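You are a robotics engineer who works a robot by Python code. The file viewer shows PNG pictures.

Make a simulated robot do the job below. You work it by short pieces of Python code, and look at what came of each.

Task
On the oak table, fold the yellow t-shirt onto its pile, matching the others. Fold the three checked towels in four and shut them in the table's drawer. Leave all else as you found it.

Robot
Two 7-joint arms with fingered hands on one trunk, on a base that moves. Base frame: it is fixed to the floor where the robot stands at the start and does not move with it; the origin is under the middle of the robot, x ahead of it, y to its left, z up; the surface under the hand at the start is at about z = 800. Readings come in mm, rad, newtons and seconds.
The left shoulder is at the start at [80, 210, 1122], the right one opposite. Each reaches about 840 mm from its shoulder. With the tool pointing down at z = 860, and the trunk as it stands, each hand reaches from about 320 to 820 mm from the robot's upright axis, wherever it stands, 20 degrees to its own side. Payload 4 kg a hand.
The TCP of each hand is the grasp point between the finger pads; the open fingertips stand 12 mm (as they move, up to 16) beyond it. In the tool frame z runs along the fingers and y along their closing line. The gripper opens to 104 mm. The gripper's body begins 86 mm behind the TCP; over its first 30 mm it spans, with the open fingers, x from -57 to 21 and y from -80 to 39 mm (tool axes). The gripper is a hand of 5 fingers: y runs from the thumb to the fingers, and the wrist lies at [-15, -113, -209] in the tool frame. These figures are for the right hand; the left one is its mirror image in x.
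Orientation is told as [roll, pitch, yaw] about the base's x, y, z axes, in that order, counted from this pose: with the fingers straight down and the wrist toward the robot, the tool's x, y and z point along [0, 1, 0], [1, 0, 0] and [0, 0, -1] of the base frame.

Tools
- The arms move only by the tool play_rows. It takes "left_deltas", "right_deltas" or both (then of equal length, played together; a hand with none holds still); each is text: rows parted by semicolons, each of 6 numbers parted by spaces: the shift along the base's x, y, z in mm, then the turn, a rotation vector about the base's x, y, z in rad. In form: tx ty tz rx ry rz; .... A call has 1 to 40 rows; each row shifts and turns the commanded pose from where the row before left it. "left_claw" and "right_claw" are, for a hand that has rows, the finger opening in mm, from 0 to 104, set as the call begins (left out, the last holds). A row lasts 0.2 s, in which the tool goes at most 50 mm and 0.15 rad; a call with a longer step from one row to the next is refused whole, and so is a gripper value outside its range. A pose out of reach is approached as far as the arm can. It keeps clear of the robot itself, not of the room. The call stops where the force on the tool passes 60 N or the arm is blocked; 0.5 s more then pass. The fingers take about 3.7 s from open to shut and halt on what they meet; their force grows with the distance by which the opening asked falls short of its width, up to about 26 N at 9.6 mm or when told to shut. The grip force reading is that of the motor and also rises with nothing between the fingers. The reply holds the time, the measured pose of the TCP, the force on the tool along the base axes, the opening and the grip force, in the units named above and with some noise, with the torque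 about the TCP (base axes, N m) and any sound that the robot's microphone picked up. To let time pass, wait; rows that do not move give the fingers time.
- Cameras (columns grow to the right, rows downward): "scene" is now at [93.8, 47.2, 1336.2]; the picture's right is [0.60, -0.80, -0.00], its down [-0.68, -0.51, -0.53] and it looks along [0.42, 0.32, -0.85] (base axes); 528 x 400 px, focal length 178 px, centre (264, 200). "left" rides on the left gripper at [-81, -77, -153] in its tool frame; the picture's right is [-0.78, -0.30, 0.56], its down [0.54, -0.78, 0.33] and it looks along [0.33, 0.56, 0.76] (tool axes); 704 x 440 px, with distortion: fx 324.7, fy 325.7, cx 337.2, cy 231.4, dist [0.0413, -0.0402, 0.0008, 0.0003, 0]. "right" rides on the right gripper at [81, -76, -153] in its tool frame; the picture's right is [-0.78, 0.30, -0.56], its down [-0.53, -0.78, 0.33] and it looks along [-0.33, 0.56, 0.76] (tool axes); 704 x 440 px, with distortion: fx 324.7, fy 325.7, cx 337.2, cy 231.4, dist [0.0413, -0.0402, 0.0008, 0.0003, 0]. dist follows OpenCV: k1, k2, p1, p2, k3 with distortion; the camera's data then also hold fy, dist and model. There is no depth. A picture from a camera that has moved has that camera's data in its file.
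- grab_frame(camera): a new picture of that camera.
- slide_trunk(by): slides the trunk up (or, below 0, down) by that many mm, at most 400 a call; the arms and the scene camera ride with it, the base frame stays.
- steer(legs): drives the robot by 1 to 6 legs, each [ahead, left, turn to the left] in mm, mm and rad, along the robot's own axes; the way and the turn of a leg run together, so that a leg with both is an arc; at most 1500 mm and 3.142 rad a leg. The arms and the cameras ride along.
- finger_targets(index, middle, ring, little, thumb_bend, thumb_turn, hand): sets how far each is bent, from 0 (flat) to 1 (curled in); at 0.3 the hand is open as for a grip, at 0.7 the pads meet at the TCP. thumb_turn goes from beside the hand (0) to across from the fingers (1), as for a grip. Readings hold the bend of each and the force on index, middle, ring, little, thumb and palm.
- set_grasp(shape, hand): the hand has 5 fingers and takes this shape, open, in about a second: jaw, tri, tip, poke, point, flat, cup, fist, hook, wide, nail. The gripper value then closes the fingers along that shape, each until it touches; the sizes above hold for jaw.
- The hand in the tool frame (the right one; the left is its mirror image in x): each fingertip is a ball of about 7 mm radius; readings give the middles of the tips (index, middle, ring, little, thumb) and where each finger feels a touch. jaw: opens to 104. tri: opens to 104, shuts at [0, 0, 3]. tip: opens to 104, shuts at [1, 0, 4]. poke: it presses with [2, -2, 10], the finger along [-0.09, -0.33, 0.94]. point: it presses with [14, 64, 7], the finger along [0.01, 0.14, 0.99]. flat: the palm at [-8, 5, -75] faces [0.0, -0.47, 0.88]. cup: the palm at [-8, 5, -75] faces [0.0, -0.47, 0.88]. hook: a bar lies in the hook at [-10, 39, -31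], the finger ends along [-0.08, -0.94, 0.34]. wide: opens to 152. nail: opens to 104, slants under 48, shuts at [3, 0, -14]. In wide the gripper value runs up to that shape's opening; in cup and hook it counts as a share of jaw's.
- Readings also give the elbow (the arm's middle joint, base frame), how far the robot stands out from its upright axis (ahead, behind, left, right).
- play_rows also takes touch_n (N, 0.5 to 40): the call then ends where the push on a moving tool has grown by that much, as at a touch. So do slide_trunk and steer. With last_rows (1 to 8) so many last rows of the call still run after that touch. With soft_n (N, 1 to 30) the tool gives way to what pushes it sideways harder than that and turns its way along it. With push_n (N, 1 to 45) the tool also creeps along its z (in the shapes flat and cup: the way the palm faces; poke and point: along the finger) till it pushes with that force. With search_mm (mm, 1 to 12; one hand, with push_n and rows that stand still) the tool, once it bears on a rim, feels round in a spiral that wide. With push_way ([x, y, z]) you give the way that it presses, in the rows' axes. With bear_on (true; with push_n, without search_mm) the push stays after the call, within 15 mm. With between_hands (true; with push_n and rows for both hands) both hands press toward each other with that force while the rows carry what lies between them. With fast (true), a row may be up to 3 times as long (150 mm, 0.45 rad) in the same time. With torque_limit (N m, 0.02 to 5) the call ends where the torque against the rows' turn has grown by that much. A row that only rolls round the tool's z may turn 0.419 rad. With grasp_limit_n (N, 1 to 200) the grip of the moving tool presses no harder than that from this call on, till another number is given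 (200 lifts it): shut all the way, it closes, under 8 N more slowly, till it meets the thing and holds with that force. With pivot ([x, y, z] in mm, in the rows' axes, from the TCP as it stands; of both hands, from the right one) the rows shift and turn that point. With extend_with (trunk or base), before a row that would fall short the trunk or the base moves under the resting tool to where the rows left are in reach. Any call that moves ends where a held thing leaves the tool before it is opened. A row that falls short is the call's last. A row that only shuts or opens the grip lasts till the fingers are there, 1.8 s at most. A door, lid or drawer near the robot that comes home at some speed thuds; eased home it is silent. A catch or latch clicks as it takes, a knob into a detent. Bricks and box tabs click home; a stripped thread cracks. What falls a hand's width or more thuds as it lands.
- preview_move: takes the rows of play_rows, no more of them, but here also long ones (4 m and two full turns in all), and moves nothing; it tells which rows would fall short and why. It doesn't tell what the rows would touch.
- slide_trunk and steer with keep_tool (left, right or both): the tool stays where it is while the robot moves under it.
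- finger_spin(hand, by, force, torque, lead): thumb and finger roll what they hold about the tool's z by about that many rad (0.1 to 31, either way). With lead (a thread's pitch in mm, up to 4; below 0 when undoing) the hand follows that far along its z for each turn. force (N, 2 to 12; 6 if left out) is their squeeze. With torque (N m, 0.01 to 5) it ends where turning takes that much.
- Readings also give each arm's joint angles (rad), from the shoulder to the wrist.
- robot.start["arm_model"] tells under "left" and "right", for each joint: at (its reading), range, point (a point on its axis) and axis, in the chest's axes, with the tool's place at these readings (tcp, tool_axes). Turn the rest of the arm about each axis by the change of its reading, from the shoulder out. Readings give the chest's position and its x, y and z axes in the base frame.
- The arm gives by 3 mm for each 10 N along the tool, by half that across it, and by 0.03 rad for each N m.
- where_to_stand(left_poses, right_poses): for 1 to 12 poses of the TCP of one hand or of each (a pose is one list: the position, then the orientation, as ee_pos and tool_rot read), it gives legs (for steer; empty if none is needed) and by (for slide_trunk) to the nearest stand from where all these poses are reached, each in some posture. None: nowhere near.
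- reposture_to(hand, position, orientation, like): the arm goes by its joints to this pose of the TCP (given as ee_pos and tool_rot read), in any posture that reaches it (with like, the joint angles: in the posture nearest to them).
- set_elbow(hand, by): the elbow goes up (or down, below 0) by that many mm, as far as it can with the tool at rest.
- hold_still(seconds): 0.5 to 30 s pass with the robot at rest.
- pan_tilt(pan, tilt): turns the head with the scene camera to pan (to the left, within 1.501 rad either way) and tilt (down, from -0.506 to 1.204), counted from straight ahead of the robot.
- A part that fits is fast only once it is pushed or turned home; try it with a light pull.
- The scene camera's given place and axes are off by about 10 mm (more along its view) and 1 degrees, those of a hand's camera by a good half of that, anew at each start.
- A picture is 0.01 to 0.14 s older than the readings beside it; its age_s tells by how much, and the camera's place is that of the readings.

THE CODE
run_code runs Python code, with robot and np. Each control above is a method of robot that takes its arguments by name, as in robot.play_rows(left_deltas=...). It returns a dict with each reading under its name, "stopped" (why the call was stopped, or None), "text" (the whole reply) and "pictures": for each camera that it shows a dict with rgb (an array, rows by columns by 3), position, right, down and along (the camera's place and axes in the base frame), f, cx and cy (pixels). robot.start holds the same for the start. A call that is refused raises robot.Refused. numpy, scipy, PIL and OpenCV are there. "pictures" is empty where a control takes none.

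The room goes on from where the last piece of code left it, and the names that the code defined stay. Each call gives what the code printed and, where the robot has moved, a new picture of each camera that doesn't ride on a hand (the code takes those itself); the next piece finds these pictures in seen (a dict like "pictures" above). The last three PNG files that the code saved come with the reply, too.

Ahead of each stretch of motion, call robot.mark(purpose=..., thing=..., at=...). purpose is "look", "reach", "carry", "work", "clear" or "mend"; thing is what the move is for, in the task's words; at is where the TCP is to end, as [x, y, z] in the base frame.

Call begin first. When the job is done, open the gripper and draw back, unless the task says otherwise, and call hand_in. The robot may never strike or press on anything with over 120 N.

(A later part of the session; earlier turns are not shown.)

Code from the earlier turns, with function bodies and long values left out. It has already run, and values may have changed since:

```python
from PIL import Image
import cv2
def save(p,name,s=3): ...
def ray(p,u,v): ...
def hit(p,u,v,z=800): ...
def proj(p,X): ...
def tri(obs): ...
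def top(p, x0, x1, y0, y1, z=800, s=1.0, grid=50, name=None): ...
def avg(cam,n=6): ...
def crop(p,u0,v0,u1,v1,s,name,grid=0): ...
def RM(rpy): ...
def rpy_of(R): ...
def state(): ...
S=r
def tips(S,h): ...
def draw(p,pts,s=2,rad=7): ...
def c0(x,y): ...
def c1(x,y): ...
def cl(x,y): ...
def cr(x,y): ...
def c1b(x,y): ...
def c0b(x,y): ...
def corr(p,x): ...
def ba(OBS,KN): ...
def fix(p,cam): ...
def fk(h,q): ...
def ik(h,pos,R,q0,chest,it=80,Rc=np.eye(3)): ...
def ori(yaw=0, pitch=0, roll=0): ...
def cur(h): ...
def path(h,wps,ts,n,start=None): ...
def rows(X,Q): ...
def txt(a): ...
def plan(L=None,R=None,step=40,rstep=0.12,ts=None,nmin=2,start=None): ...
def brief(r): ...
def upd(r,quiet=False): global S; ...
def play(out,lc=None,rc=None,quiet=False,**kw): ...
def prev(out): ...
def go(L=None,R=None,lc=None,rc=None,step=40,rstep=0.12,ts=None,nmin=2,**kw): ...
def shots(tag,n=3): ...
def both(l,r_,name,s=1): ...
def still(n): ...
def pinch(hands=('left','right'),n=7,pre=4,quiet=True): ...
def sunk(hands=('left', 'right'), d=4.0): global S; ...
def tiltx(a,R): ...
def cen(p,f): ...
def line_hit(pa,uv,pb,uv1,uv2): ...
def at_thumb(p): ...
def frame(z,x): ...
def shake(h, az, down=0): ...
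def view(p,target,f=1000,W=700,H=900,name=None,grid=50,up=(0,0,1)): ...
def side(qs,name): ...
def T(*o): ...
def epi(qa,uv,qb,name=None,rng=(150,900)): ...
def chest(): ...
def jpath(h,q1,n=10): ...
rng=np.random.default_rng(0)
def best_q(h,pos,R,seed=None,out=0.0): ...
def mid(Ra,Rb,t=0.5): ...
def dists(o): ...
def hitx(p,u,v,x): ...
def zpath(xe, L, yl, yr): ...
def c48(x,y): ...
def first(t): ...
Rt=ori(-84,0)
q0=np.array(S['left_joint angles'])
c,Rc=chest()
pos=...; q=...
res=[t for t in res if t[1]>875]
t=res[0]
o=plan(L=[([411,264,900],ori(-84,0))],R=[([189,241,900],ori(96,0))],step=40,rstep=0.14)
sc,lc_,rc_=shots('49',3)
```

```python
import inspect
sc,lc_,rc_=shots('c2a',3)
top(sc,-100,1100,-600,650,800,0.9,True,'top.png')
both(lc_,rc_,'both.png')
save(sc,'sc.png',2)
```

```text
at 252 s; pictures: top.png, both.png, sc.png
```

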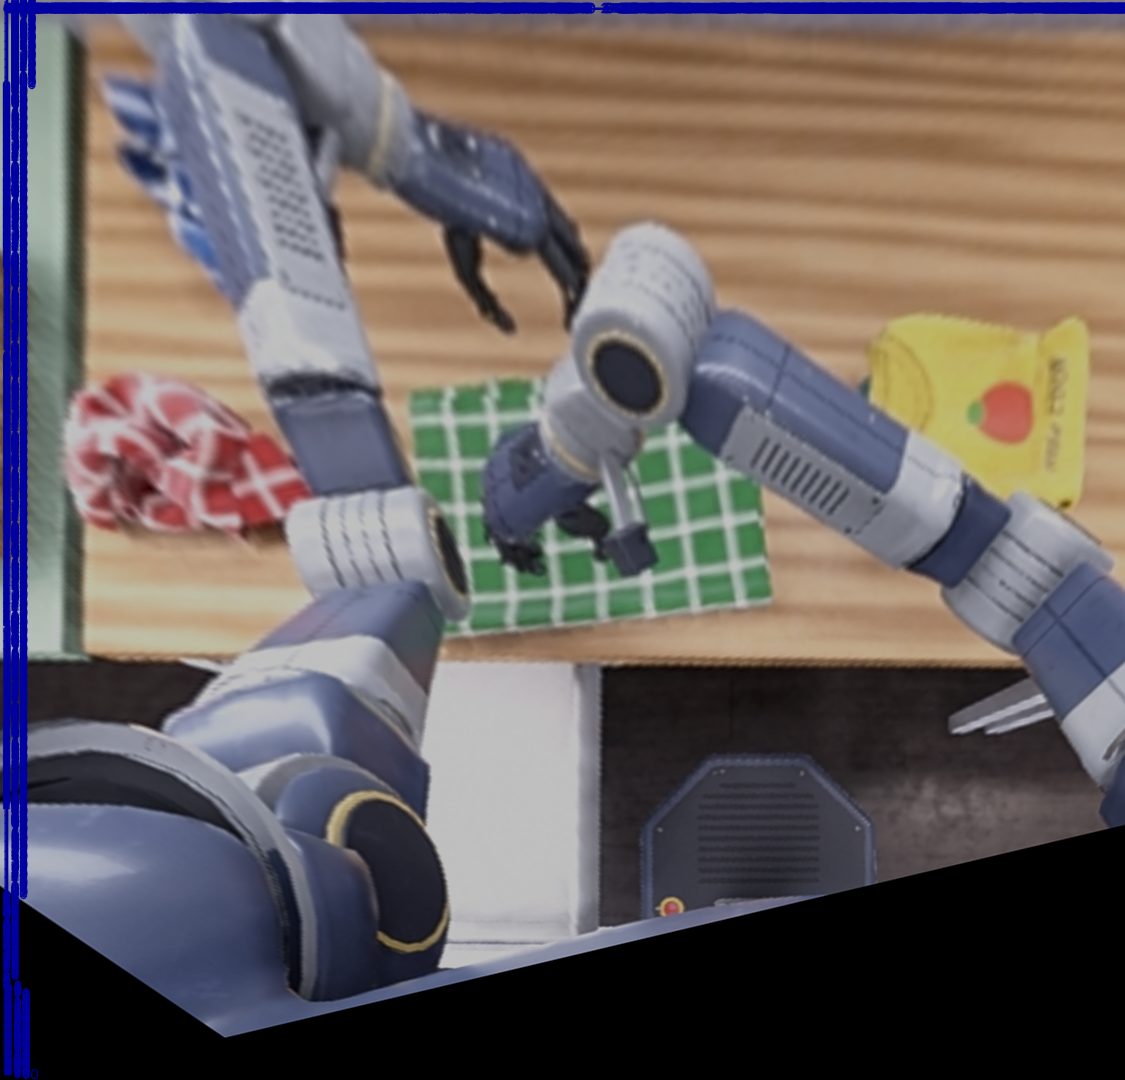

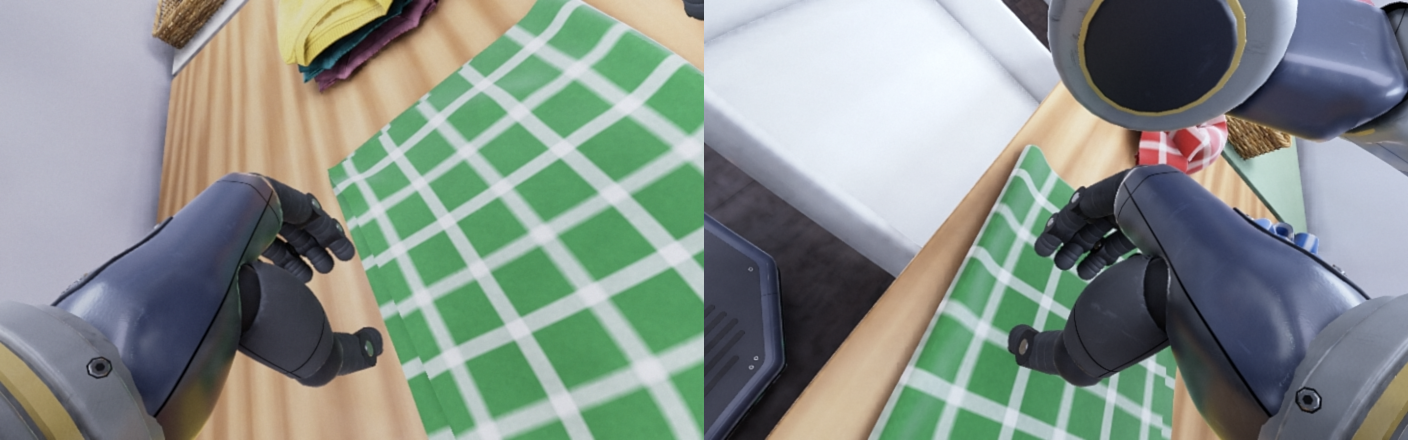

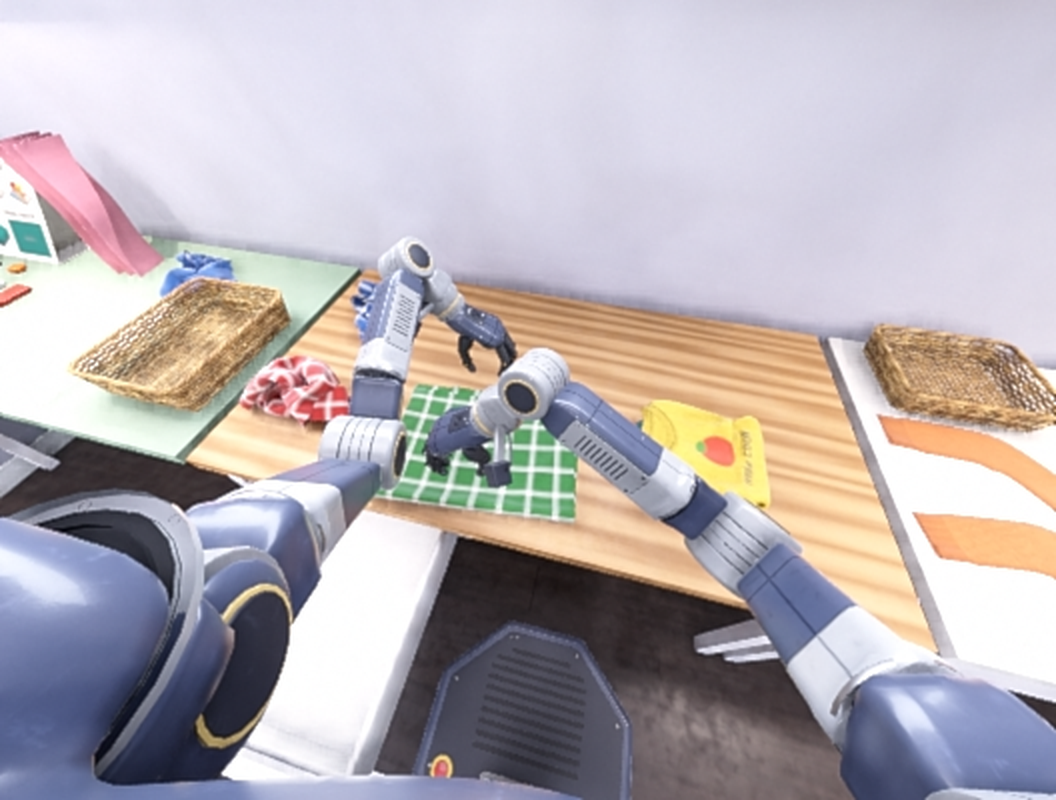

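```python
print(S['left_ee_pos'],S['right_ee_pos'],S['left_joint angles'],S['right_joint angles'])
robot.mark(purpose='reach',thing='green checked towel',at=[649,7,815])
o=plan(L=[([649,7,821],ori(-84,0))],R=[([430,-15,821],ori(96,0))],step=25)
pv=prev(o)
if 'every row is in reach' in pv['text']:
    play(o,44,44,quiet=True)
    sc,lc_,rc_=shots('c2b',2); both(lc_,rc_,'both.png')
    print(S['left_ee_pos'],S['right_ee_pos'],S['left_ft_force'],S['right_ft_force'])
    print(tips(S,'left').round(),tips(S,'right').round())
```

```text
[656.3, 15.2, 900.2] [435.0, -11.4, 899.8] [0.307, 0.948, -0.169, 0.901, 0.812, -1.82, -1.459] [-0.187, 0.848, -0.948, 1.419, 0.988, -1.332, -0.463]
preview 4 rows: every row is in reach
left fingertips at the last pose, as now bent (base frame): [[646.0, -23.0, 818.0], [663.0, -22.0, 818.0], [679.0, -21.0, 822.0], [694.0, -20.0, 834.0], [646.0, 35.0, 819.0]]
right fingertips at the last pose, as now bent (base frame): [[421.0, 13.0, 817.0], [438.0, 15.0, 817.0], [454.0, 18.0, 821.0], [468.0, 20.0, 833.0], [433.0, -45.0, 818.0]]
[649.3, 6.2, 821.9] [429.9, -15.2, 821.4] [-1.0, 0.6, 1.1] [-0.8, 1.3, 0.1]
[[647. -24. 818.]
 [663. -22. 819.]
 [679. -21. 823.]
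 [695. -19. 834.]
 [646.  35. 819.]] [[420.  13. 817.]
 [437.  14. 817.]
 [454.  18. 821.]
 [469.  19. 833.]
 [434. -45. 819.]]
at 254 s; pictures: scene, both.png
```

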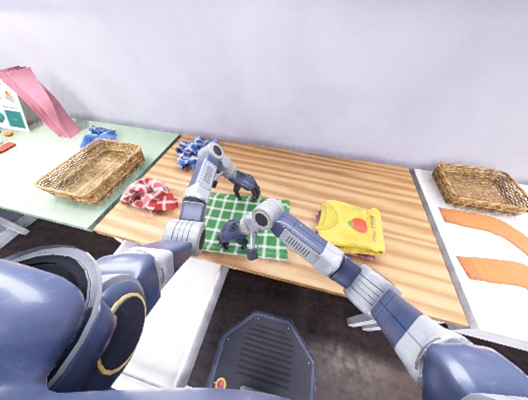

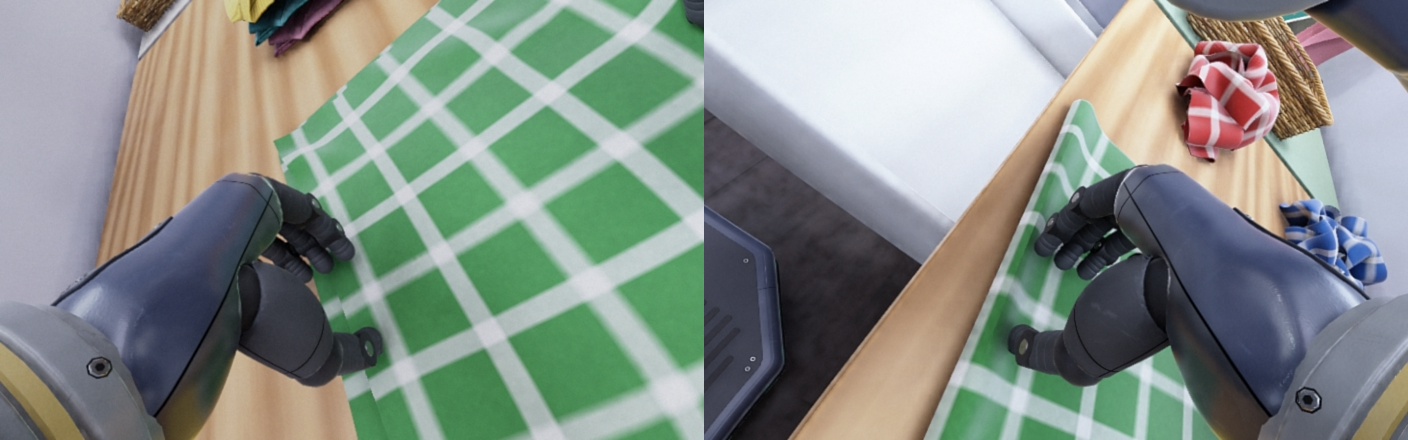

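```python
ims=[]
for h,p,(x0,x1,y0,y1) in (('left',lc_,(560,740,-90,110)),('right',rc_,(360,540,-115,85))):
    im=top(p,x0,x1,y0,y1,802,3.5,20)
    for t in tips(S,h): cv2.circle(im,(int((y1-t[1])*3.5),int((x1-t[0])*3.5)),int(7*3.5),(255,0,0),1)
    ims.append(im)
Image.fromarray(np.hstack(ims)).save('top.png')
```

```text
at 254 s; pictures: top.png
```

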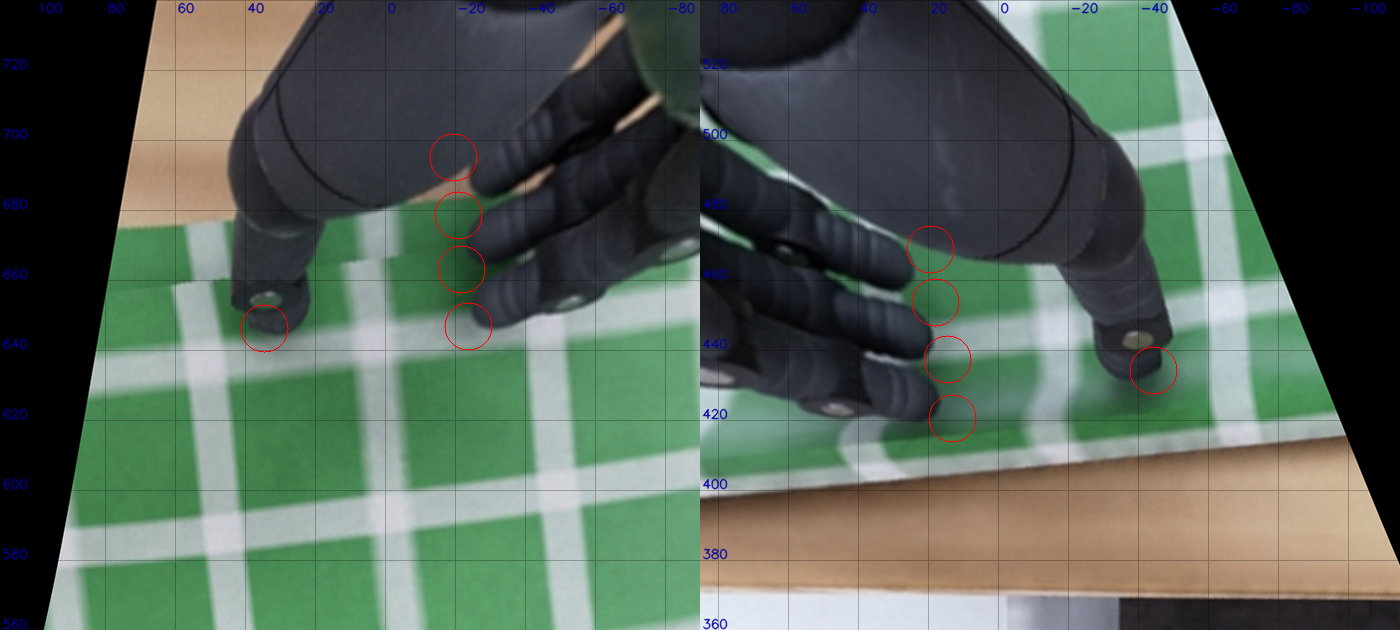

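```python
robot.mark(purpose='work',thing='green checked towel',at=[649,7,812])
pinch(pre=5); sunk()
robot.mark(purpose='work',thing='green checked towel',at=[652,7,900])
o=plan(L=[([651,7,890],ori(-84,0))],R=[([429,-15,890],ori(96,0))],step=18)
play(o,quiet=False)
sc,lc_,rc_=shots('c2c',2); both(lc_,rc_,'both.png'); crop(sc,150,130,350,290,5,'sc.png')
```

```text
pressed [([648.9, 5.9, 813.0], [-1.9, -0.1, 2.9]), ([430.1, -14.4, 814.5], [-0.5, 1.0, 4.8])]
t=258.1 stopped=None
 l: p=[649.4, 6.7, 812.0] rot=[0.0, 0.0, -1.468] F=[-3.7, 1.4, 7.2] w=0.0 g=26.5 ff=[0.1, 0.1, 0.0, 0.0, 0.0, 0.1] elb=[356.0, 73.0, 990.0]
 r: p=[430.3, -14.9, 812.6] rot=[-0.003, -0.005, 1.677] F=[0.0, 0.3, 6.9] w=0.0 g=25.8 ff=[0.0, 0.1, 0.0, 0.1, 0.1, 0.0] elb=[338.0, -399.0, 964.0]
 base=[78.9, -202.8, 0.007] chest=[78.0, -201.9, 1203.8]
t=259.6 stopped=None
 l: p=[650.0, 7.1, 890.1] rot=[-0.002, -0.002, -1.468] F=[-2.9, 0.5, 0.7] w=0.0 g=26.2 ff=[0.0, 0.0, 0.0, 0.0, 0.1, 0.0] elb=[369.0, 77.0, 1004.0]
 r: p=[428.6, -14.8, 891.3] rot=[0.0, -0.002, 1.677] F=[2.3, 1.8, -1.8] w=0.0 g=26.0 ff=[0.0, 0.1, 0.0, 0.0, 0.0, 0.0] elb=[363.0, -390.0, 986.0]
 base=[78.9, -202.9, 0.007] chest=[79.6, -201.6, 1203.7]
at 260 s; pictures: scene, both.png, sc.png
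```

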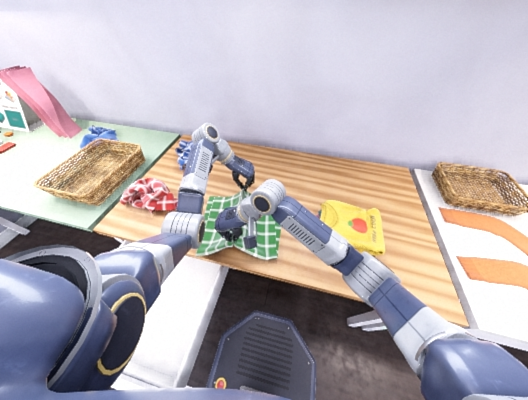

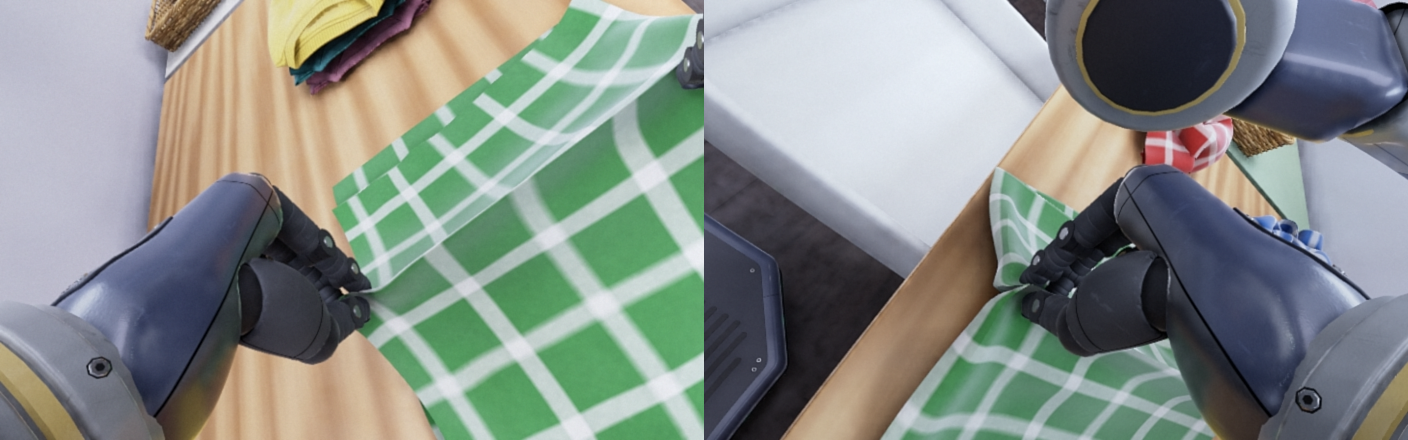

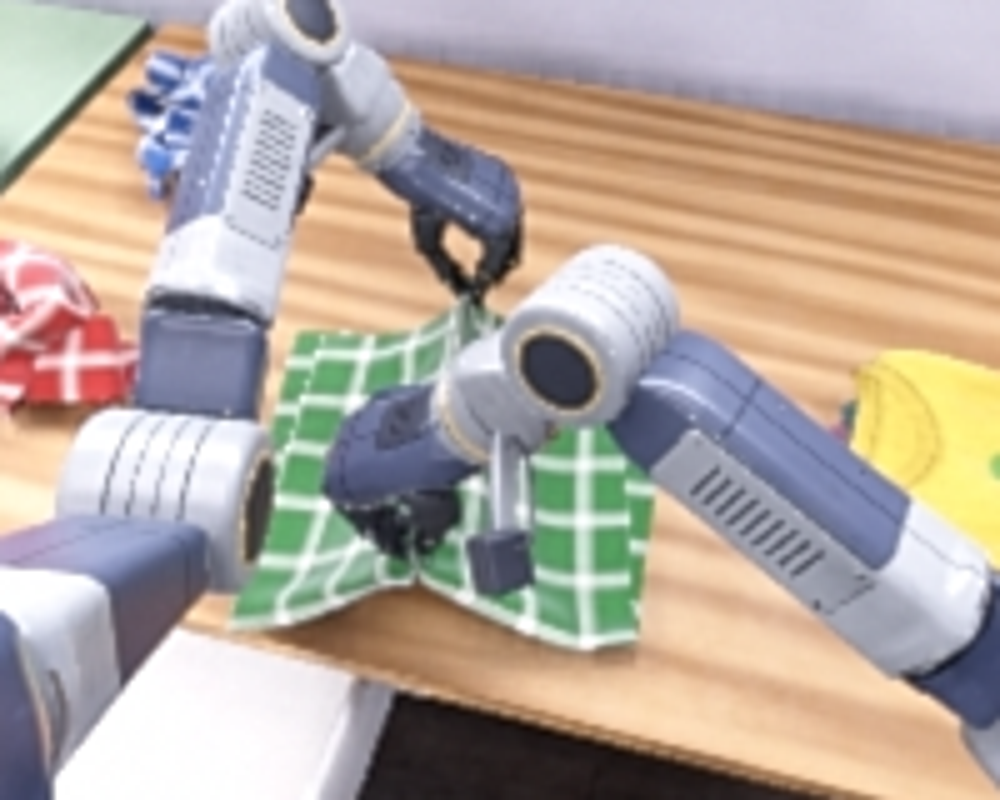

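```python
sc,lc_,rc_=shots('c2c',5)
a=top(sc,340,760,-260,260,802,1.6,50); b=top(lc_,340,760,-260,260,802,1.6,50)
Image.fromarray(np.hstack([a,b])).save('top.png')
crop(lc_,280,120,520,440,3,'l.png')
```

```text
at 260 s; pictures: top.png, l.png
```

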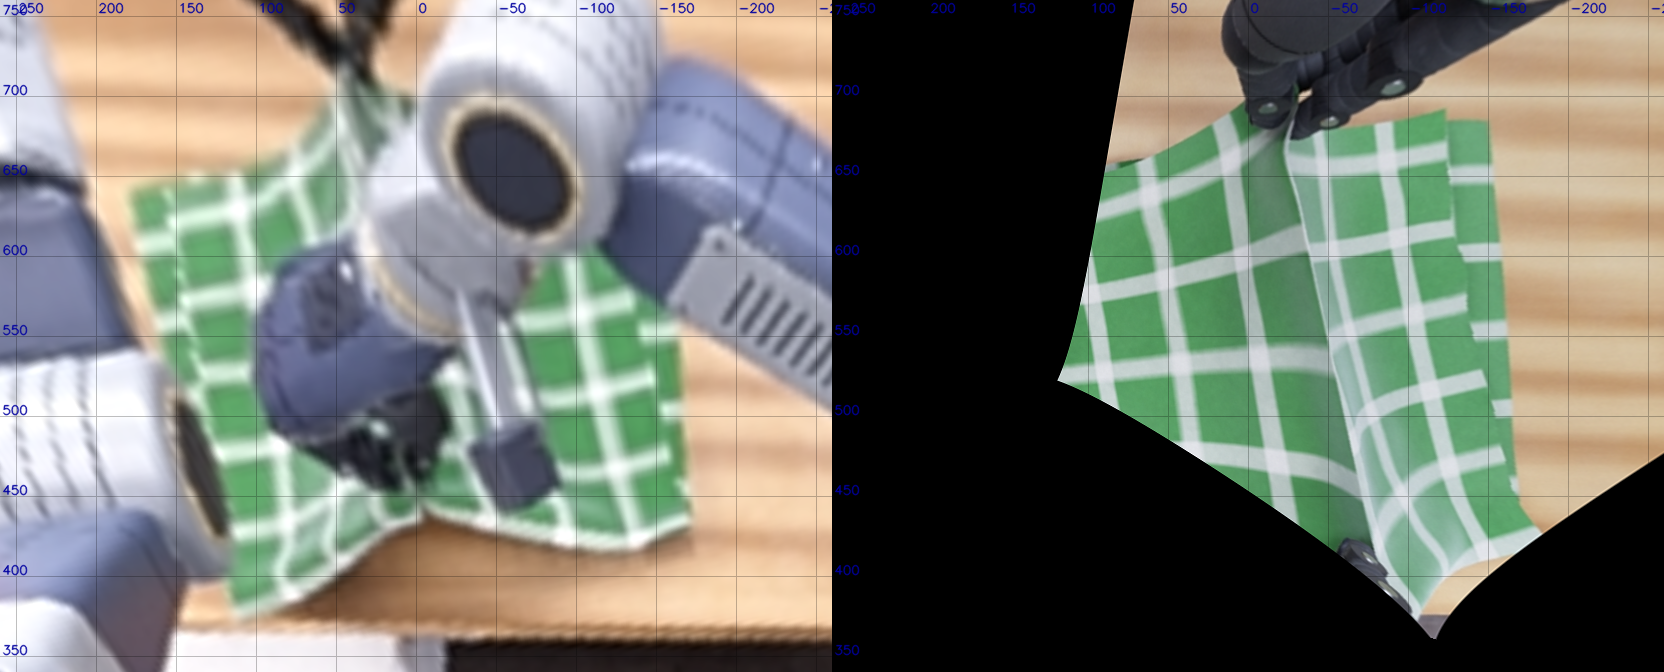

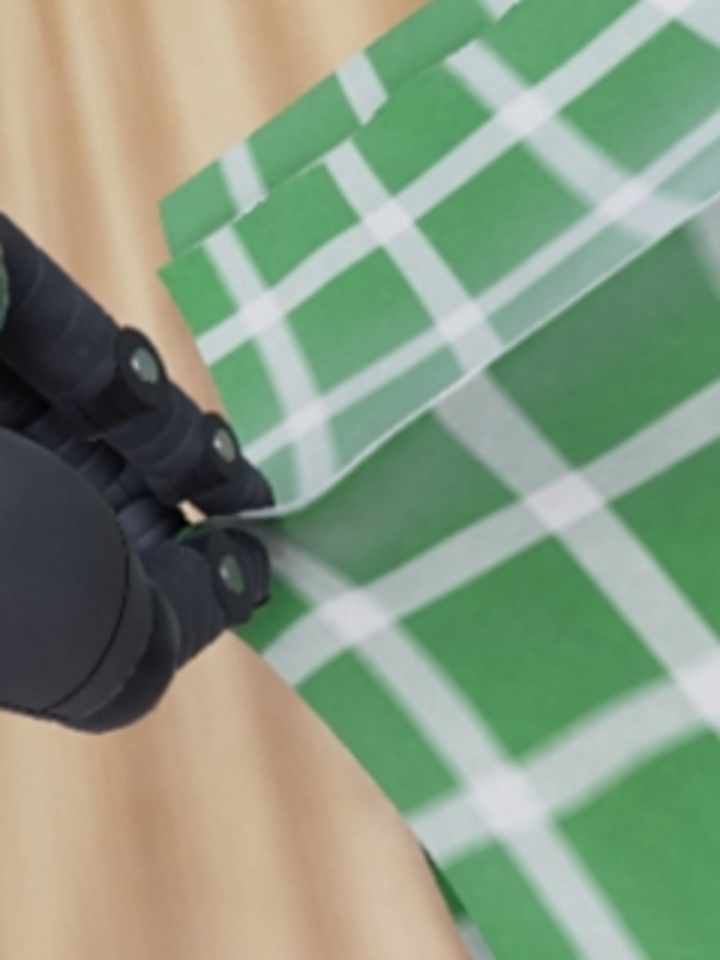

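```python
ql=view(lc_,S['left_ee_pos'],1500,700,700); qr=view(rc_,S['right_ee_pos'],1500,700,700)
for q,h in ((ql,'left'),(qr,'right')):
    for t in tips(S,h):
        u,v=proj(q,t); cv2.circle(q['shown'],(int(u),int(v)),3,(255,0,0),-1)
    p=np.array(S[h+'_ee_pos']); d=np.array([-0.995,-0.1,0])*(1 if h=='left' else -1)
    for dz in (-20,-10,0,10):
        pts=proj(q,np.array([p+d*s+[0,0,dz] for s in (-20,0,20,40,60)]))
        cv2.polylines(q['shown'],[pts.astype(np.int32)],False,(255,0,255),1); cv2.putText(q['shown'],str(dz),tuple(pts[-2].astype(int)),0,0.5,(255,0,255),1)
side([ql,qr],'v.png')
qs=view(sc,[520,0,850],900,900,800,'s.png')
```

```text
at 260 s; pictures: v.png, s.png
```

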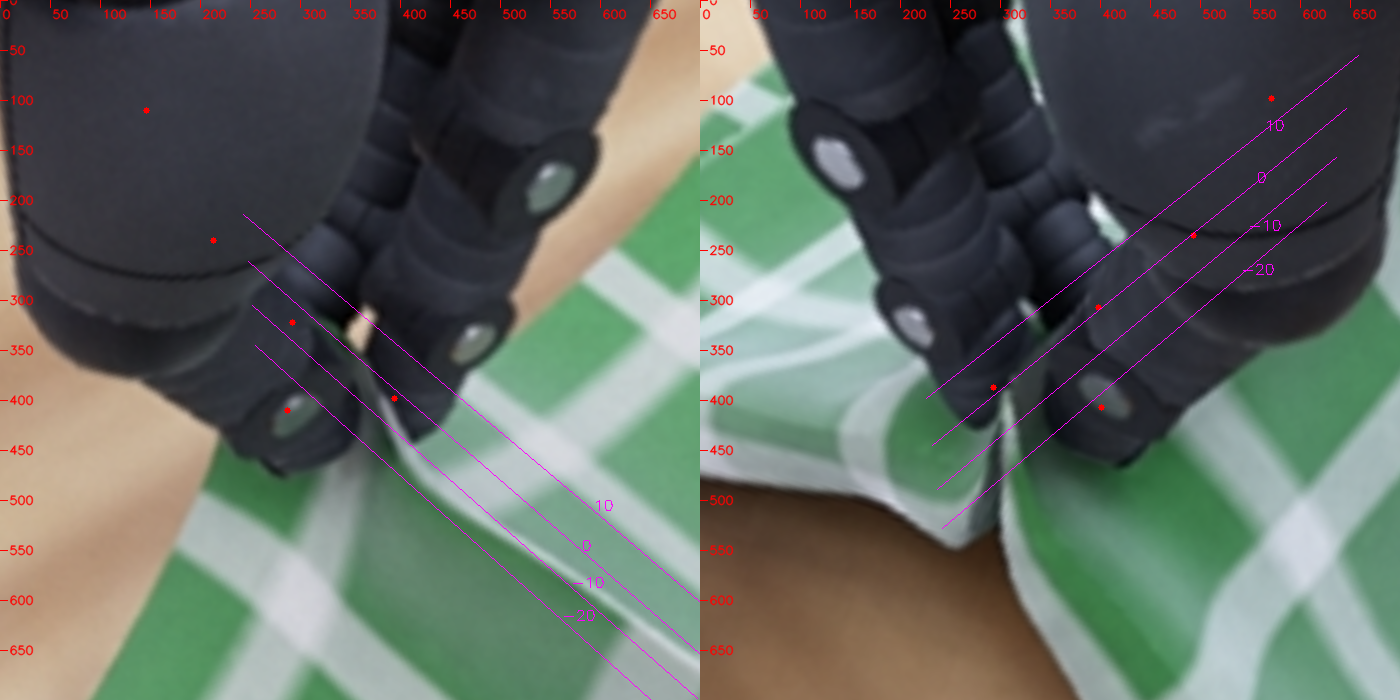

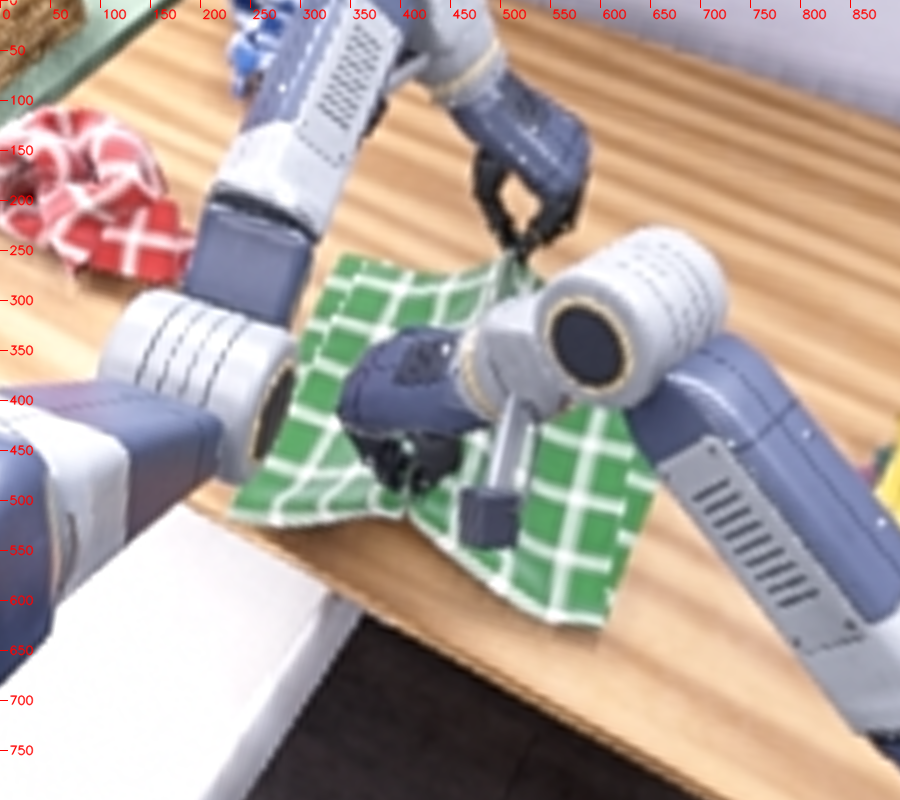

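```python
robot.mark(purpose='mend',thing='green checked towel',at=[651,7,850])
o=plan(L=[([651,7,850],ori(-84,0))],R=[([430,-15,856],ori(96,0))],step=10)
play(o,quiet=False)
sc,lc_,rc_=shots('c2d',4)
a=top(sc,340,760,-260,260,802,1.6,50); b=top(lc_,340,760,-260,260,802,1.6,50)
Image.fromarray(np.hstack([a,b])).save('top.png'); both(lc_,rc_,'both.png')
```

```text
t=261.2 stopped=None
 l: p=[651.1, 6.3, 849.4] rot=[0.003, 0.0, -1.459] F=[-3.6, -0.5, 0.7] w=0.0 g=26.1 ff=[0.0, 0.0, 0.0, 0.0, 0.0, 0.0] elb=[360.0, 74.0, 994.0]
 r: p=[430.3, -15.1, 855.2] rot=[0.002, 0.007, 1.674] F=[-0.4, 0.3, 1.1] w=0.0 g=26.4 ff=[0.1, 0.0, 0.0, 0.1, 0.0, 0.0] elb=[351.0, -393.0, 975.0]
 base=[78.9, -202.9, 0.007] chest=[79.6, -201.6, 1203.7]
at 261 s; pictures: scene, top.png, both.png
```

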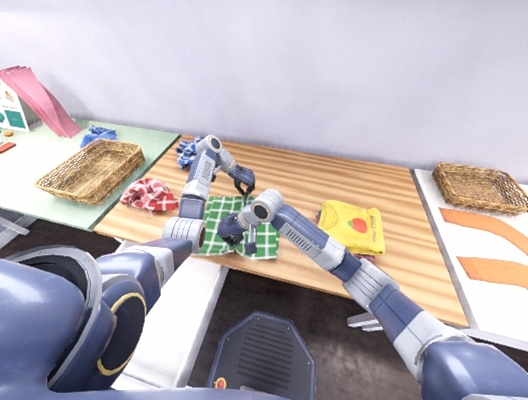

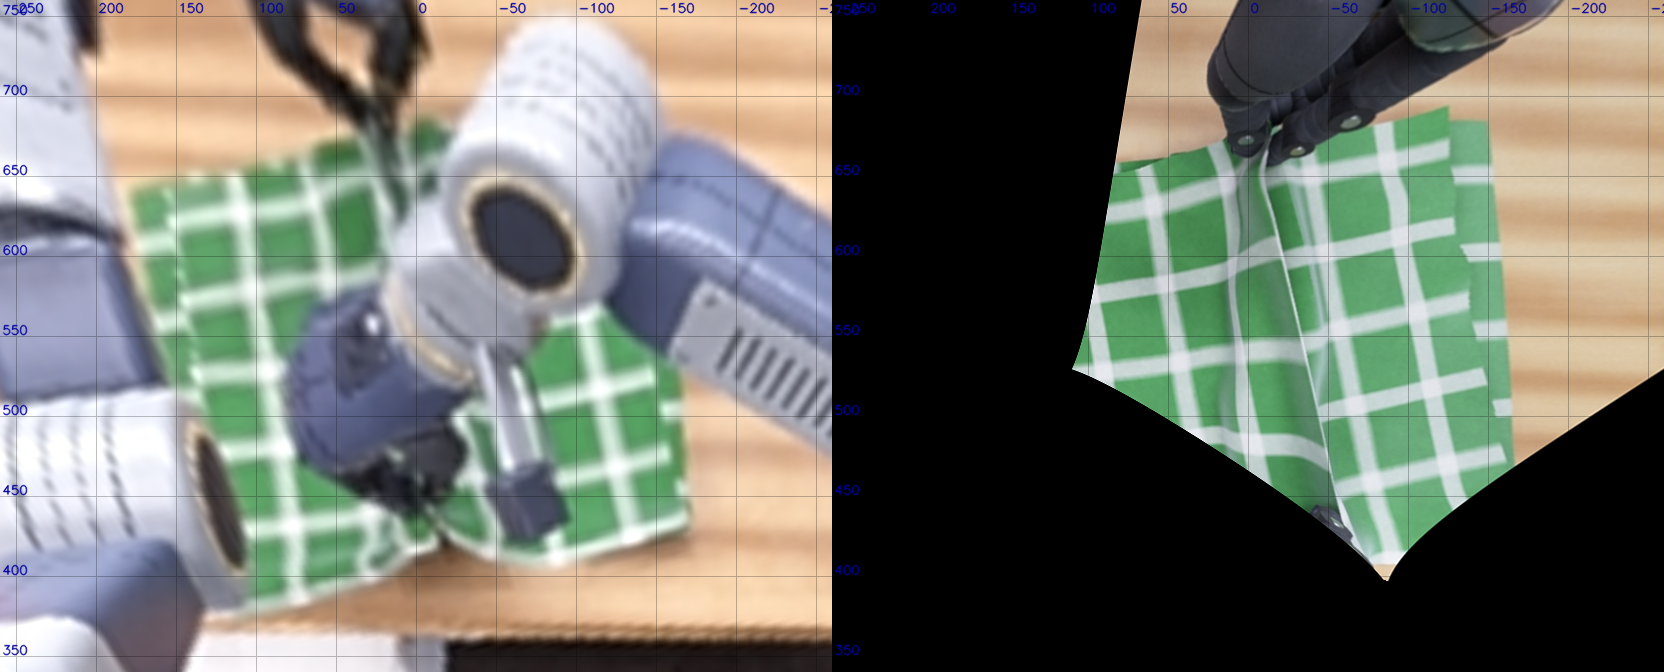

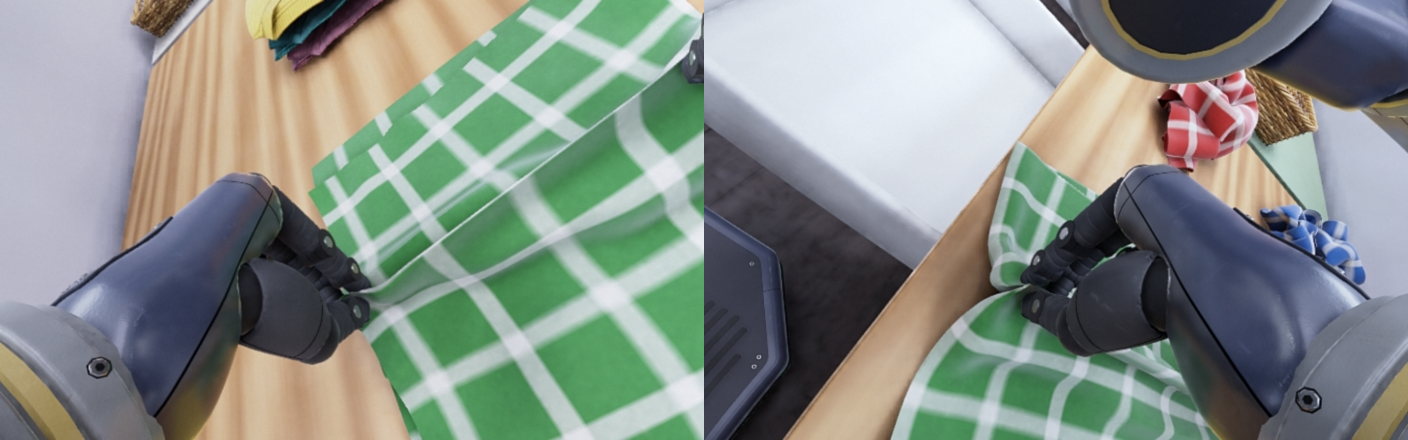

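```python
def vplane(p,o,d,s0,s1,z0,z1,s=4,grid=10):
    # picture of the vertical plane through o along d; right = -d
    ss=s1-np.arange(int((s1-s0)*s))/s; zs=z1-np.arange(int((z1-z0)*s))/s
    X=np.array([o[0],o[1],0])+ss[None,:,None]*np.array([d[0],d[1],0])+zs[:,None,None]*np.array([0,0,1.])
    uv=np.clip(proj(p,X),-9999,9999).astype(np.float32)
    im=cv2.remap(np.ascontiguousarray(p['rgb']),uv[...,0],uv[...,1],cv2.INTER_CUBIC); ov=im.copy()
    for a in range(int(np.ceil(s0/grid))*grid,int(s1)+1,grid):
        c=int((s1-a)*s); cv2.line(ov,(c,0),(c,im.shape[0]),(0,0,0),1)
    for z in range(int(np.ceil(z0/grid))*grid,int(z1)+1,grid):
        r=int((z1-z)*s); cv2.line(ov,(0,r),(im.shape[1],r),(0,0,0),1)
    im=cv2.addWeighted(im,0.8,ov,0.2,0)
    for a in range(int(np.ceil(s0/grid/2))*grid*2,int(s1)+1,grid*2): cv2.putText(im,str(a),(int((s1-a)*s)+2,12),0,0.42,(200,0,0),1,cv2.LINE_AA)
    for z in range(int(np.ceil(z0/grid))*grid,int(z1)+1,grid): cv2.putText(im,str(z),(2,int((z1-z)*s)-2),0,0.42,(200,0,0),1,cv2.LINE_AA)
    return im
d=[-0.15,0.989]
Image.fromarray(np.vstack([vplane(lc_,(x,0),d,-150,110,780,870) for x in (643,592,543)])).save('v.png')
crop(lc_,300,140,704,440,3,'l.png')
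```

```text
at 261 s; pictures: v.png, l.png
```

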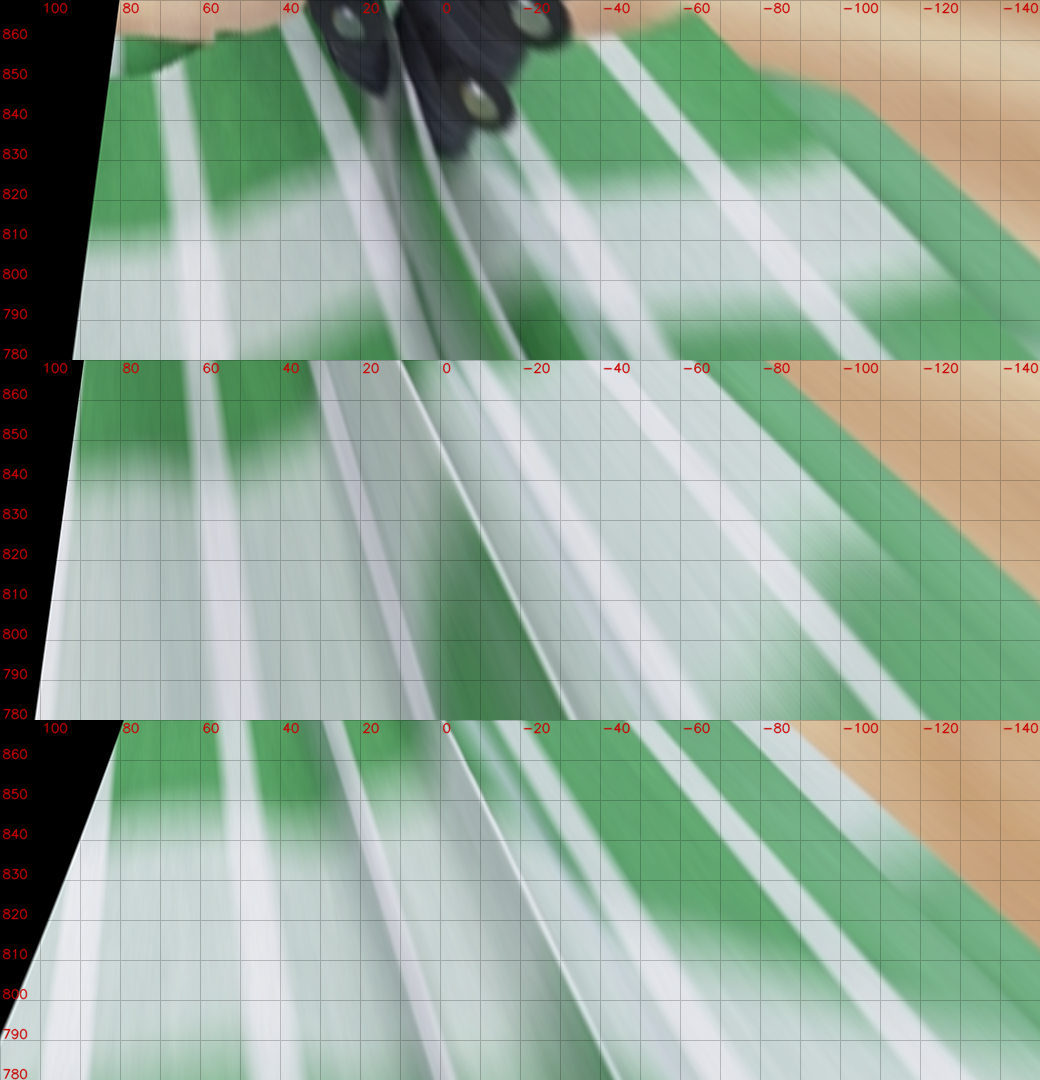

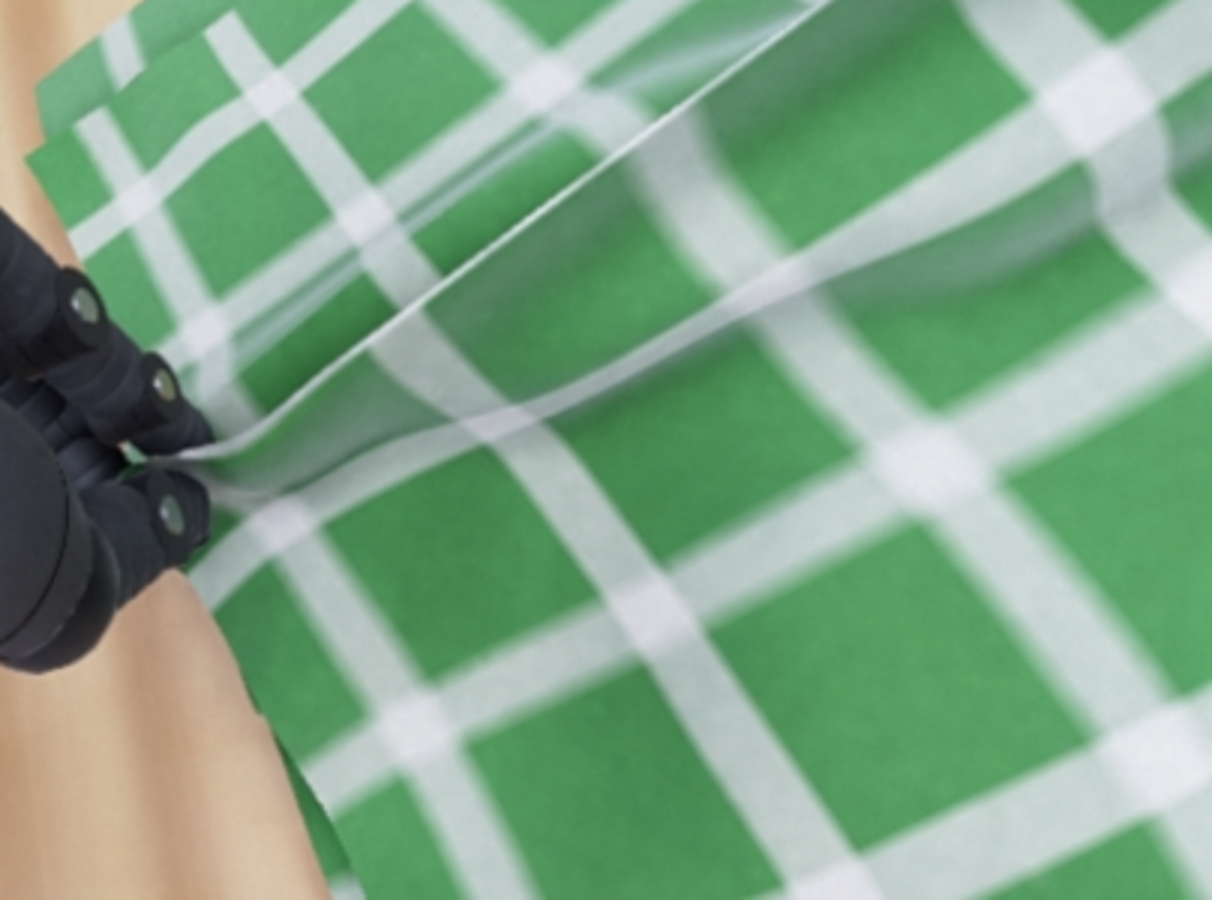

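```python
robot.mark(purpose='mend',thing='green checked towel',at=[522,92,820])
upd(robot.play_rows(left_deltas=still(3),right_deltas=still(3),left_claw=44,right_claw=44),True)
o=plan(L=[([648,22,880],ori(-84,0)),([600,85,868],ori(-84,0)),([524,96,840],ori(-84,0)),([522,96,820],ori(-84,0))],
       R=[([434,-30,886],ori(96,0)),([480,-92,870],ori(96,0)),([556,-101,840],ori(96,0)),([558,-101,820],ori(96,0))],step=30)
pv=prev(o); print(dists(o).round())
if 'every row is in reach' in pv['text']:
    play(o,44,44)
    sc,lc_,rc_=shots('c2e',3)
    ims=[]
    for p in (sc,lc_,rc_):
        im=top(p,340,740,-230,230,802,1.3,50)
        for h in ('left','right'):
            for t in tips(S,h): cv2.circle(im,(int((230-t[1])*1.3),int((740-t[0])*1.3)),9,(255,0,0),1)
        ims.append(im)
    Image.fromarray(np.hstack(ims)).save('top.png'); both(lc_,rc_,'both.png')
```

```text
preview 10 rows: every row is in reach
left fingertips at the last pose, as now bent (base frame): [[519.0, 67.0, 815.0], [536.0, 69.0, 815.0], [553.0, 69.0, 819.0], [568.0, 69.0, 831.0], [519.0, 126.0, 817.0]]
right fingertips at the last pose, as now bent (base frame): [[549.0, -72.0, 816.0], [566.0, -71.0, 816.0], [583.0, -69.0, 820.0], [597.0, -65.0, 832.0], [561.0, -131.0, 817.0]]
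[223. 220. 216. 216. 215. 201. 194. 198. 200. 200.]
t=265.2 stopped=None
 l: p=[521.9, 96.9, 819.2] rot=[-0.005, 0.005, -1.47] F=[-1.5, -0.2, -0.6] w=44.1 g=0.2 ff=[0.0, 0.1, 0.1, 0.0, 0.1, 0.0] elb=[263.0, 94.0, 936.0]
 r: p=[558.0, -101.0, 819.2] rot=[0.003, 0.005, 1.674] F=[-0.5, 1.6, -0.1] w=42.7 g=0.0 ff=[0.0, 0.0, 0.0, 0.0, 0.0, 0.0] elb=[369.0, -421.0, 991.0]
 base=[78.9, -202.9, 0.007] chest=[79.5, -201.6, 1203.3]
at 265 s; pictures: scene, top.png, both.png
```

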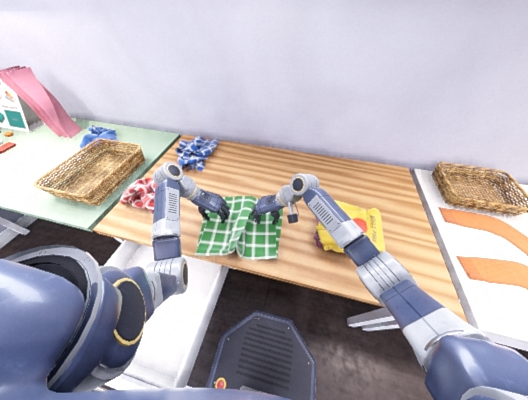

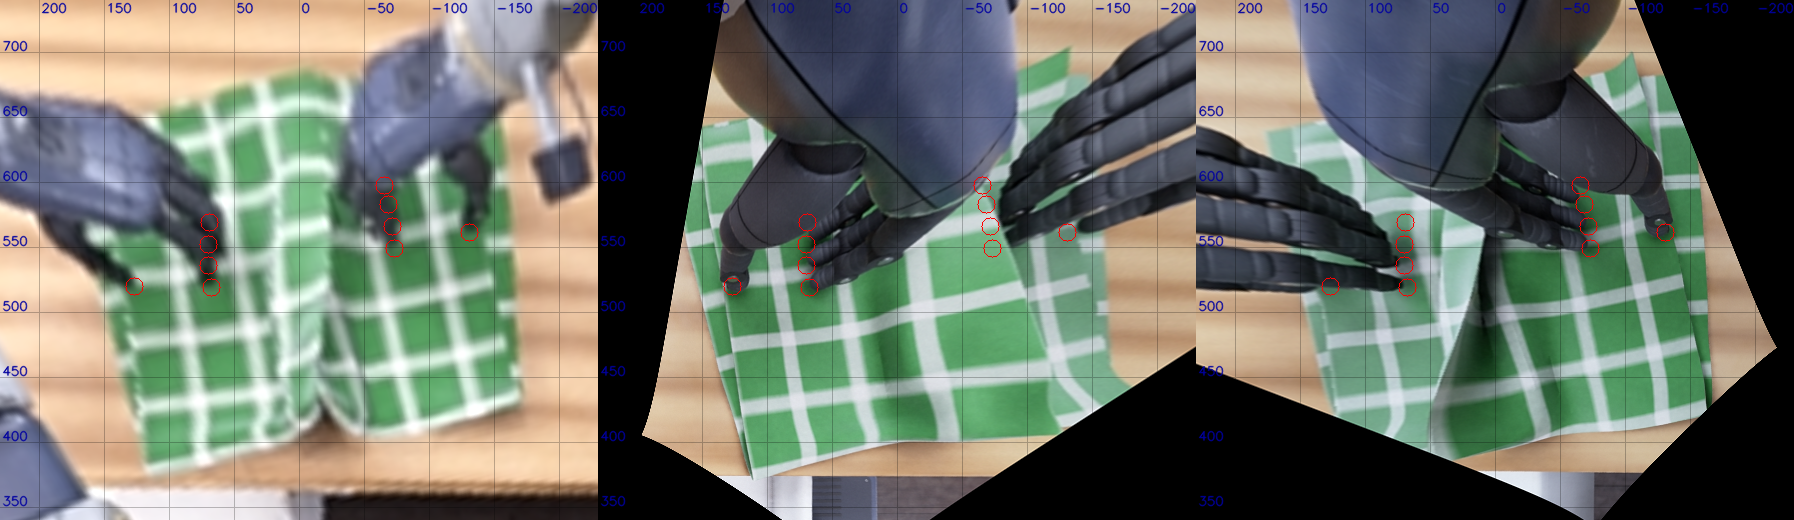

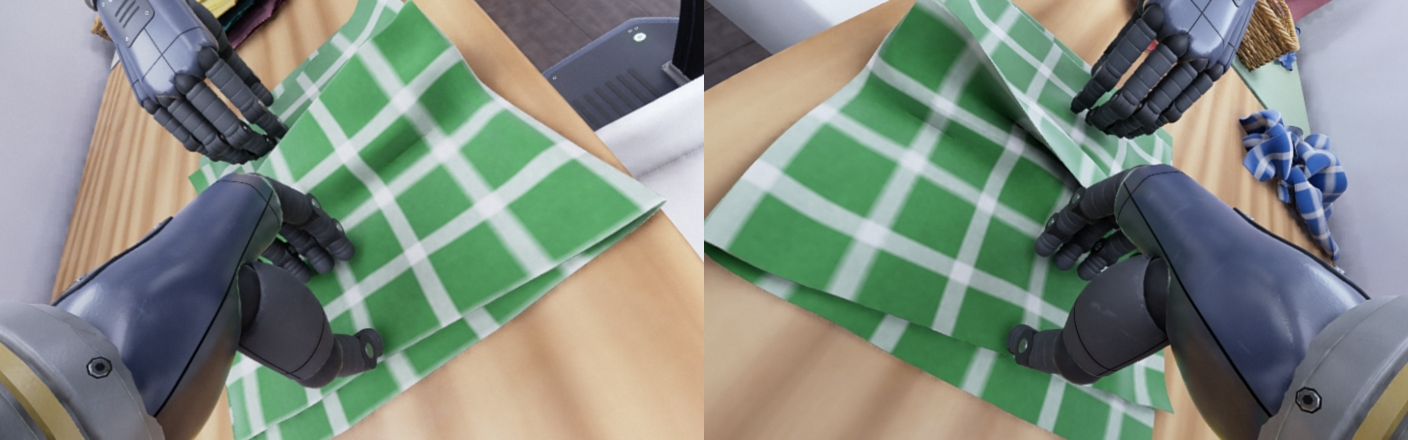

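```python
robot.mark(purpose='mend',thing='green checked towel',at=[524,143,812])
r=upd(robot.play_rows(left_deltas=still(6),right_deltas=still(6),push_n=7))
n=8
r=upd(robot.play_rows(left_deltas=txt(np.tile([1/n,46/n,0,0,0,0],(n,1))),right_deltas=txt(np.tile([9/n,-46/n,0,0,0,0],(n,1))),push_n=7))
def three(tag,box=(340,740,-230,230),s=1.3,z=802,n=3):
    global sc,lc_,rc_
    sc,lc_,rc_=shots(tag,n); ims=[]
    for p in (sc,lc_,rc_):
        im=top(p,*box,z,s,50)
        for h in ('left','right'):
            for t in tips(S,h): cv2.circle(im,(int((box[3]-t[1])*s),int((box[1]-t[0])*s)),int(7*s),(255,0,0),1)
        ims.append(im)
    Image.fromarray(np.hstack(ims)).save('top.png'); both(lc_,rc_,'both.png')
three('c2f')
```

```text
t=266.9 stopped=None
 l: p=[521.7, 96.4, 812.6] rot=[-0.002, 0.005, -1.47] F=[-1.9, 0.0, 7.6] w=44.9 g=0.1 ff=[0.0, 0.0, 0.0, 0.1, 0.2, 0.0] elb=[261.0, 93.0, 935.0]
 r: p=[557.9, -101.2, 812.7] rot=[-0.002, 0.004, 1.674] F=[0.4, 0.3, 6.7] w=43.8 g=0.1 ff=[0.0, 0.0, 0.0, 0.0, 0.1, 0.0] elb=[368.0, -420.0, 989.0]
 base=[78.9, -202.9, 0.007] chest=[77.9, -202.2, 1203.4]
t=269.0 stopped=None
 l: p=[522.0, 141.3, 813.0] rot=[-0.002, 0.002, -1.471] F=[0.0, -3.0, 6.3] w=45.4 g=0.0 ff=[0.1, 0.0, 0.1, 0.1, 0.0, 0.0] elb=[271.0, 113.0, 947.0]
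 r: p=[565.7, -145.3, 812.8] rot=[-0.002, 0.004, 1.676] F=[-1.1, 4.9, 7.6] w=42.1 g=0.0 ff=[0.0, 0.0, 0.1, 0.0, 0.0, 0.0] elb=[358.0, -443.0, 982.0]
 base=[78.9, -202.9, 0.007] chest=[77.8, -202.0, 1203.4]
at 270 s; pictures: scene, top.png, both.png
```

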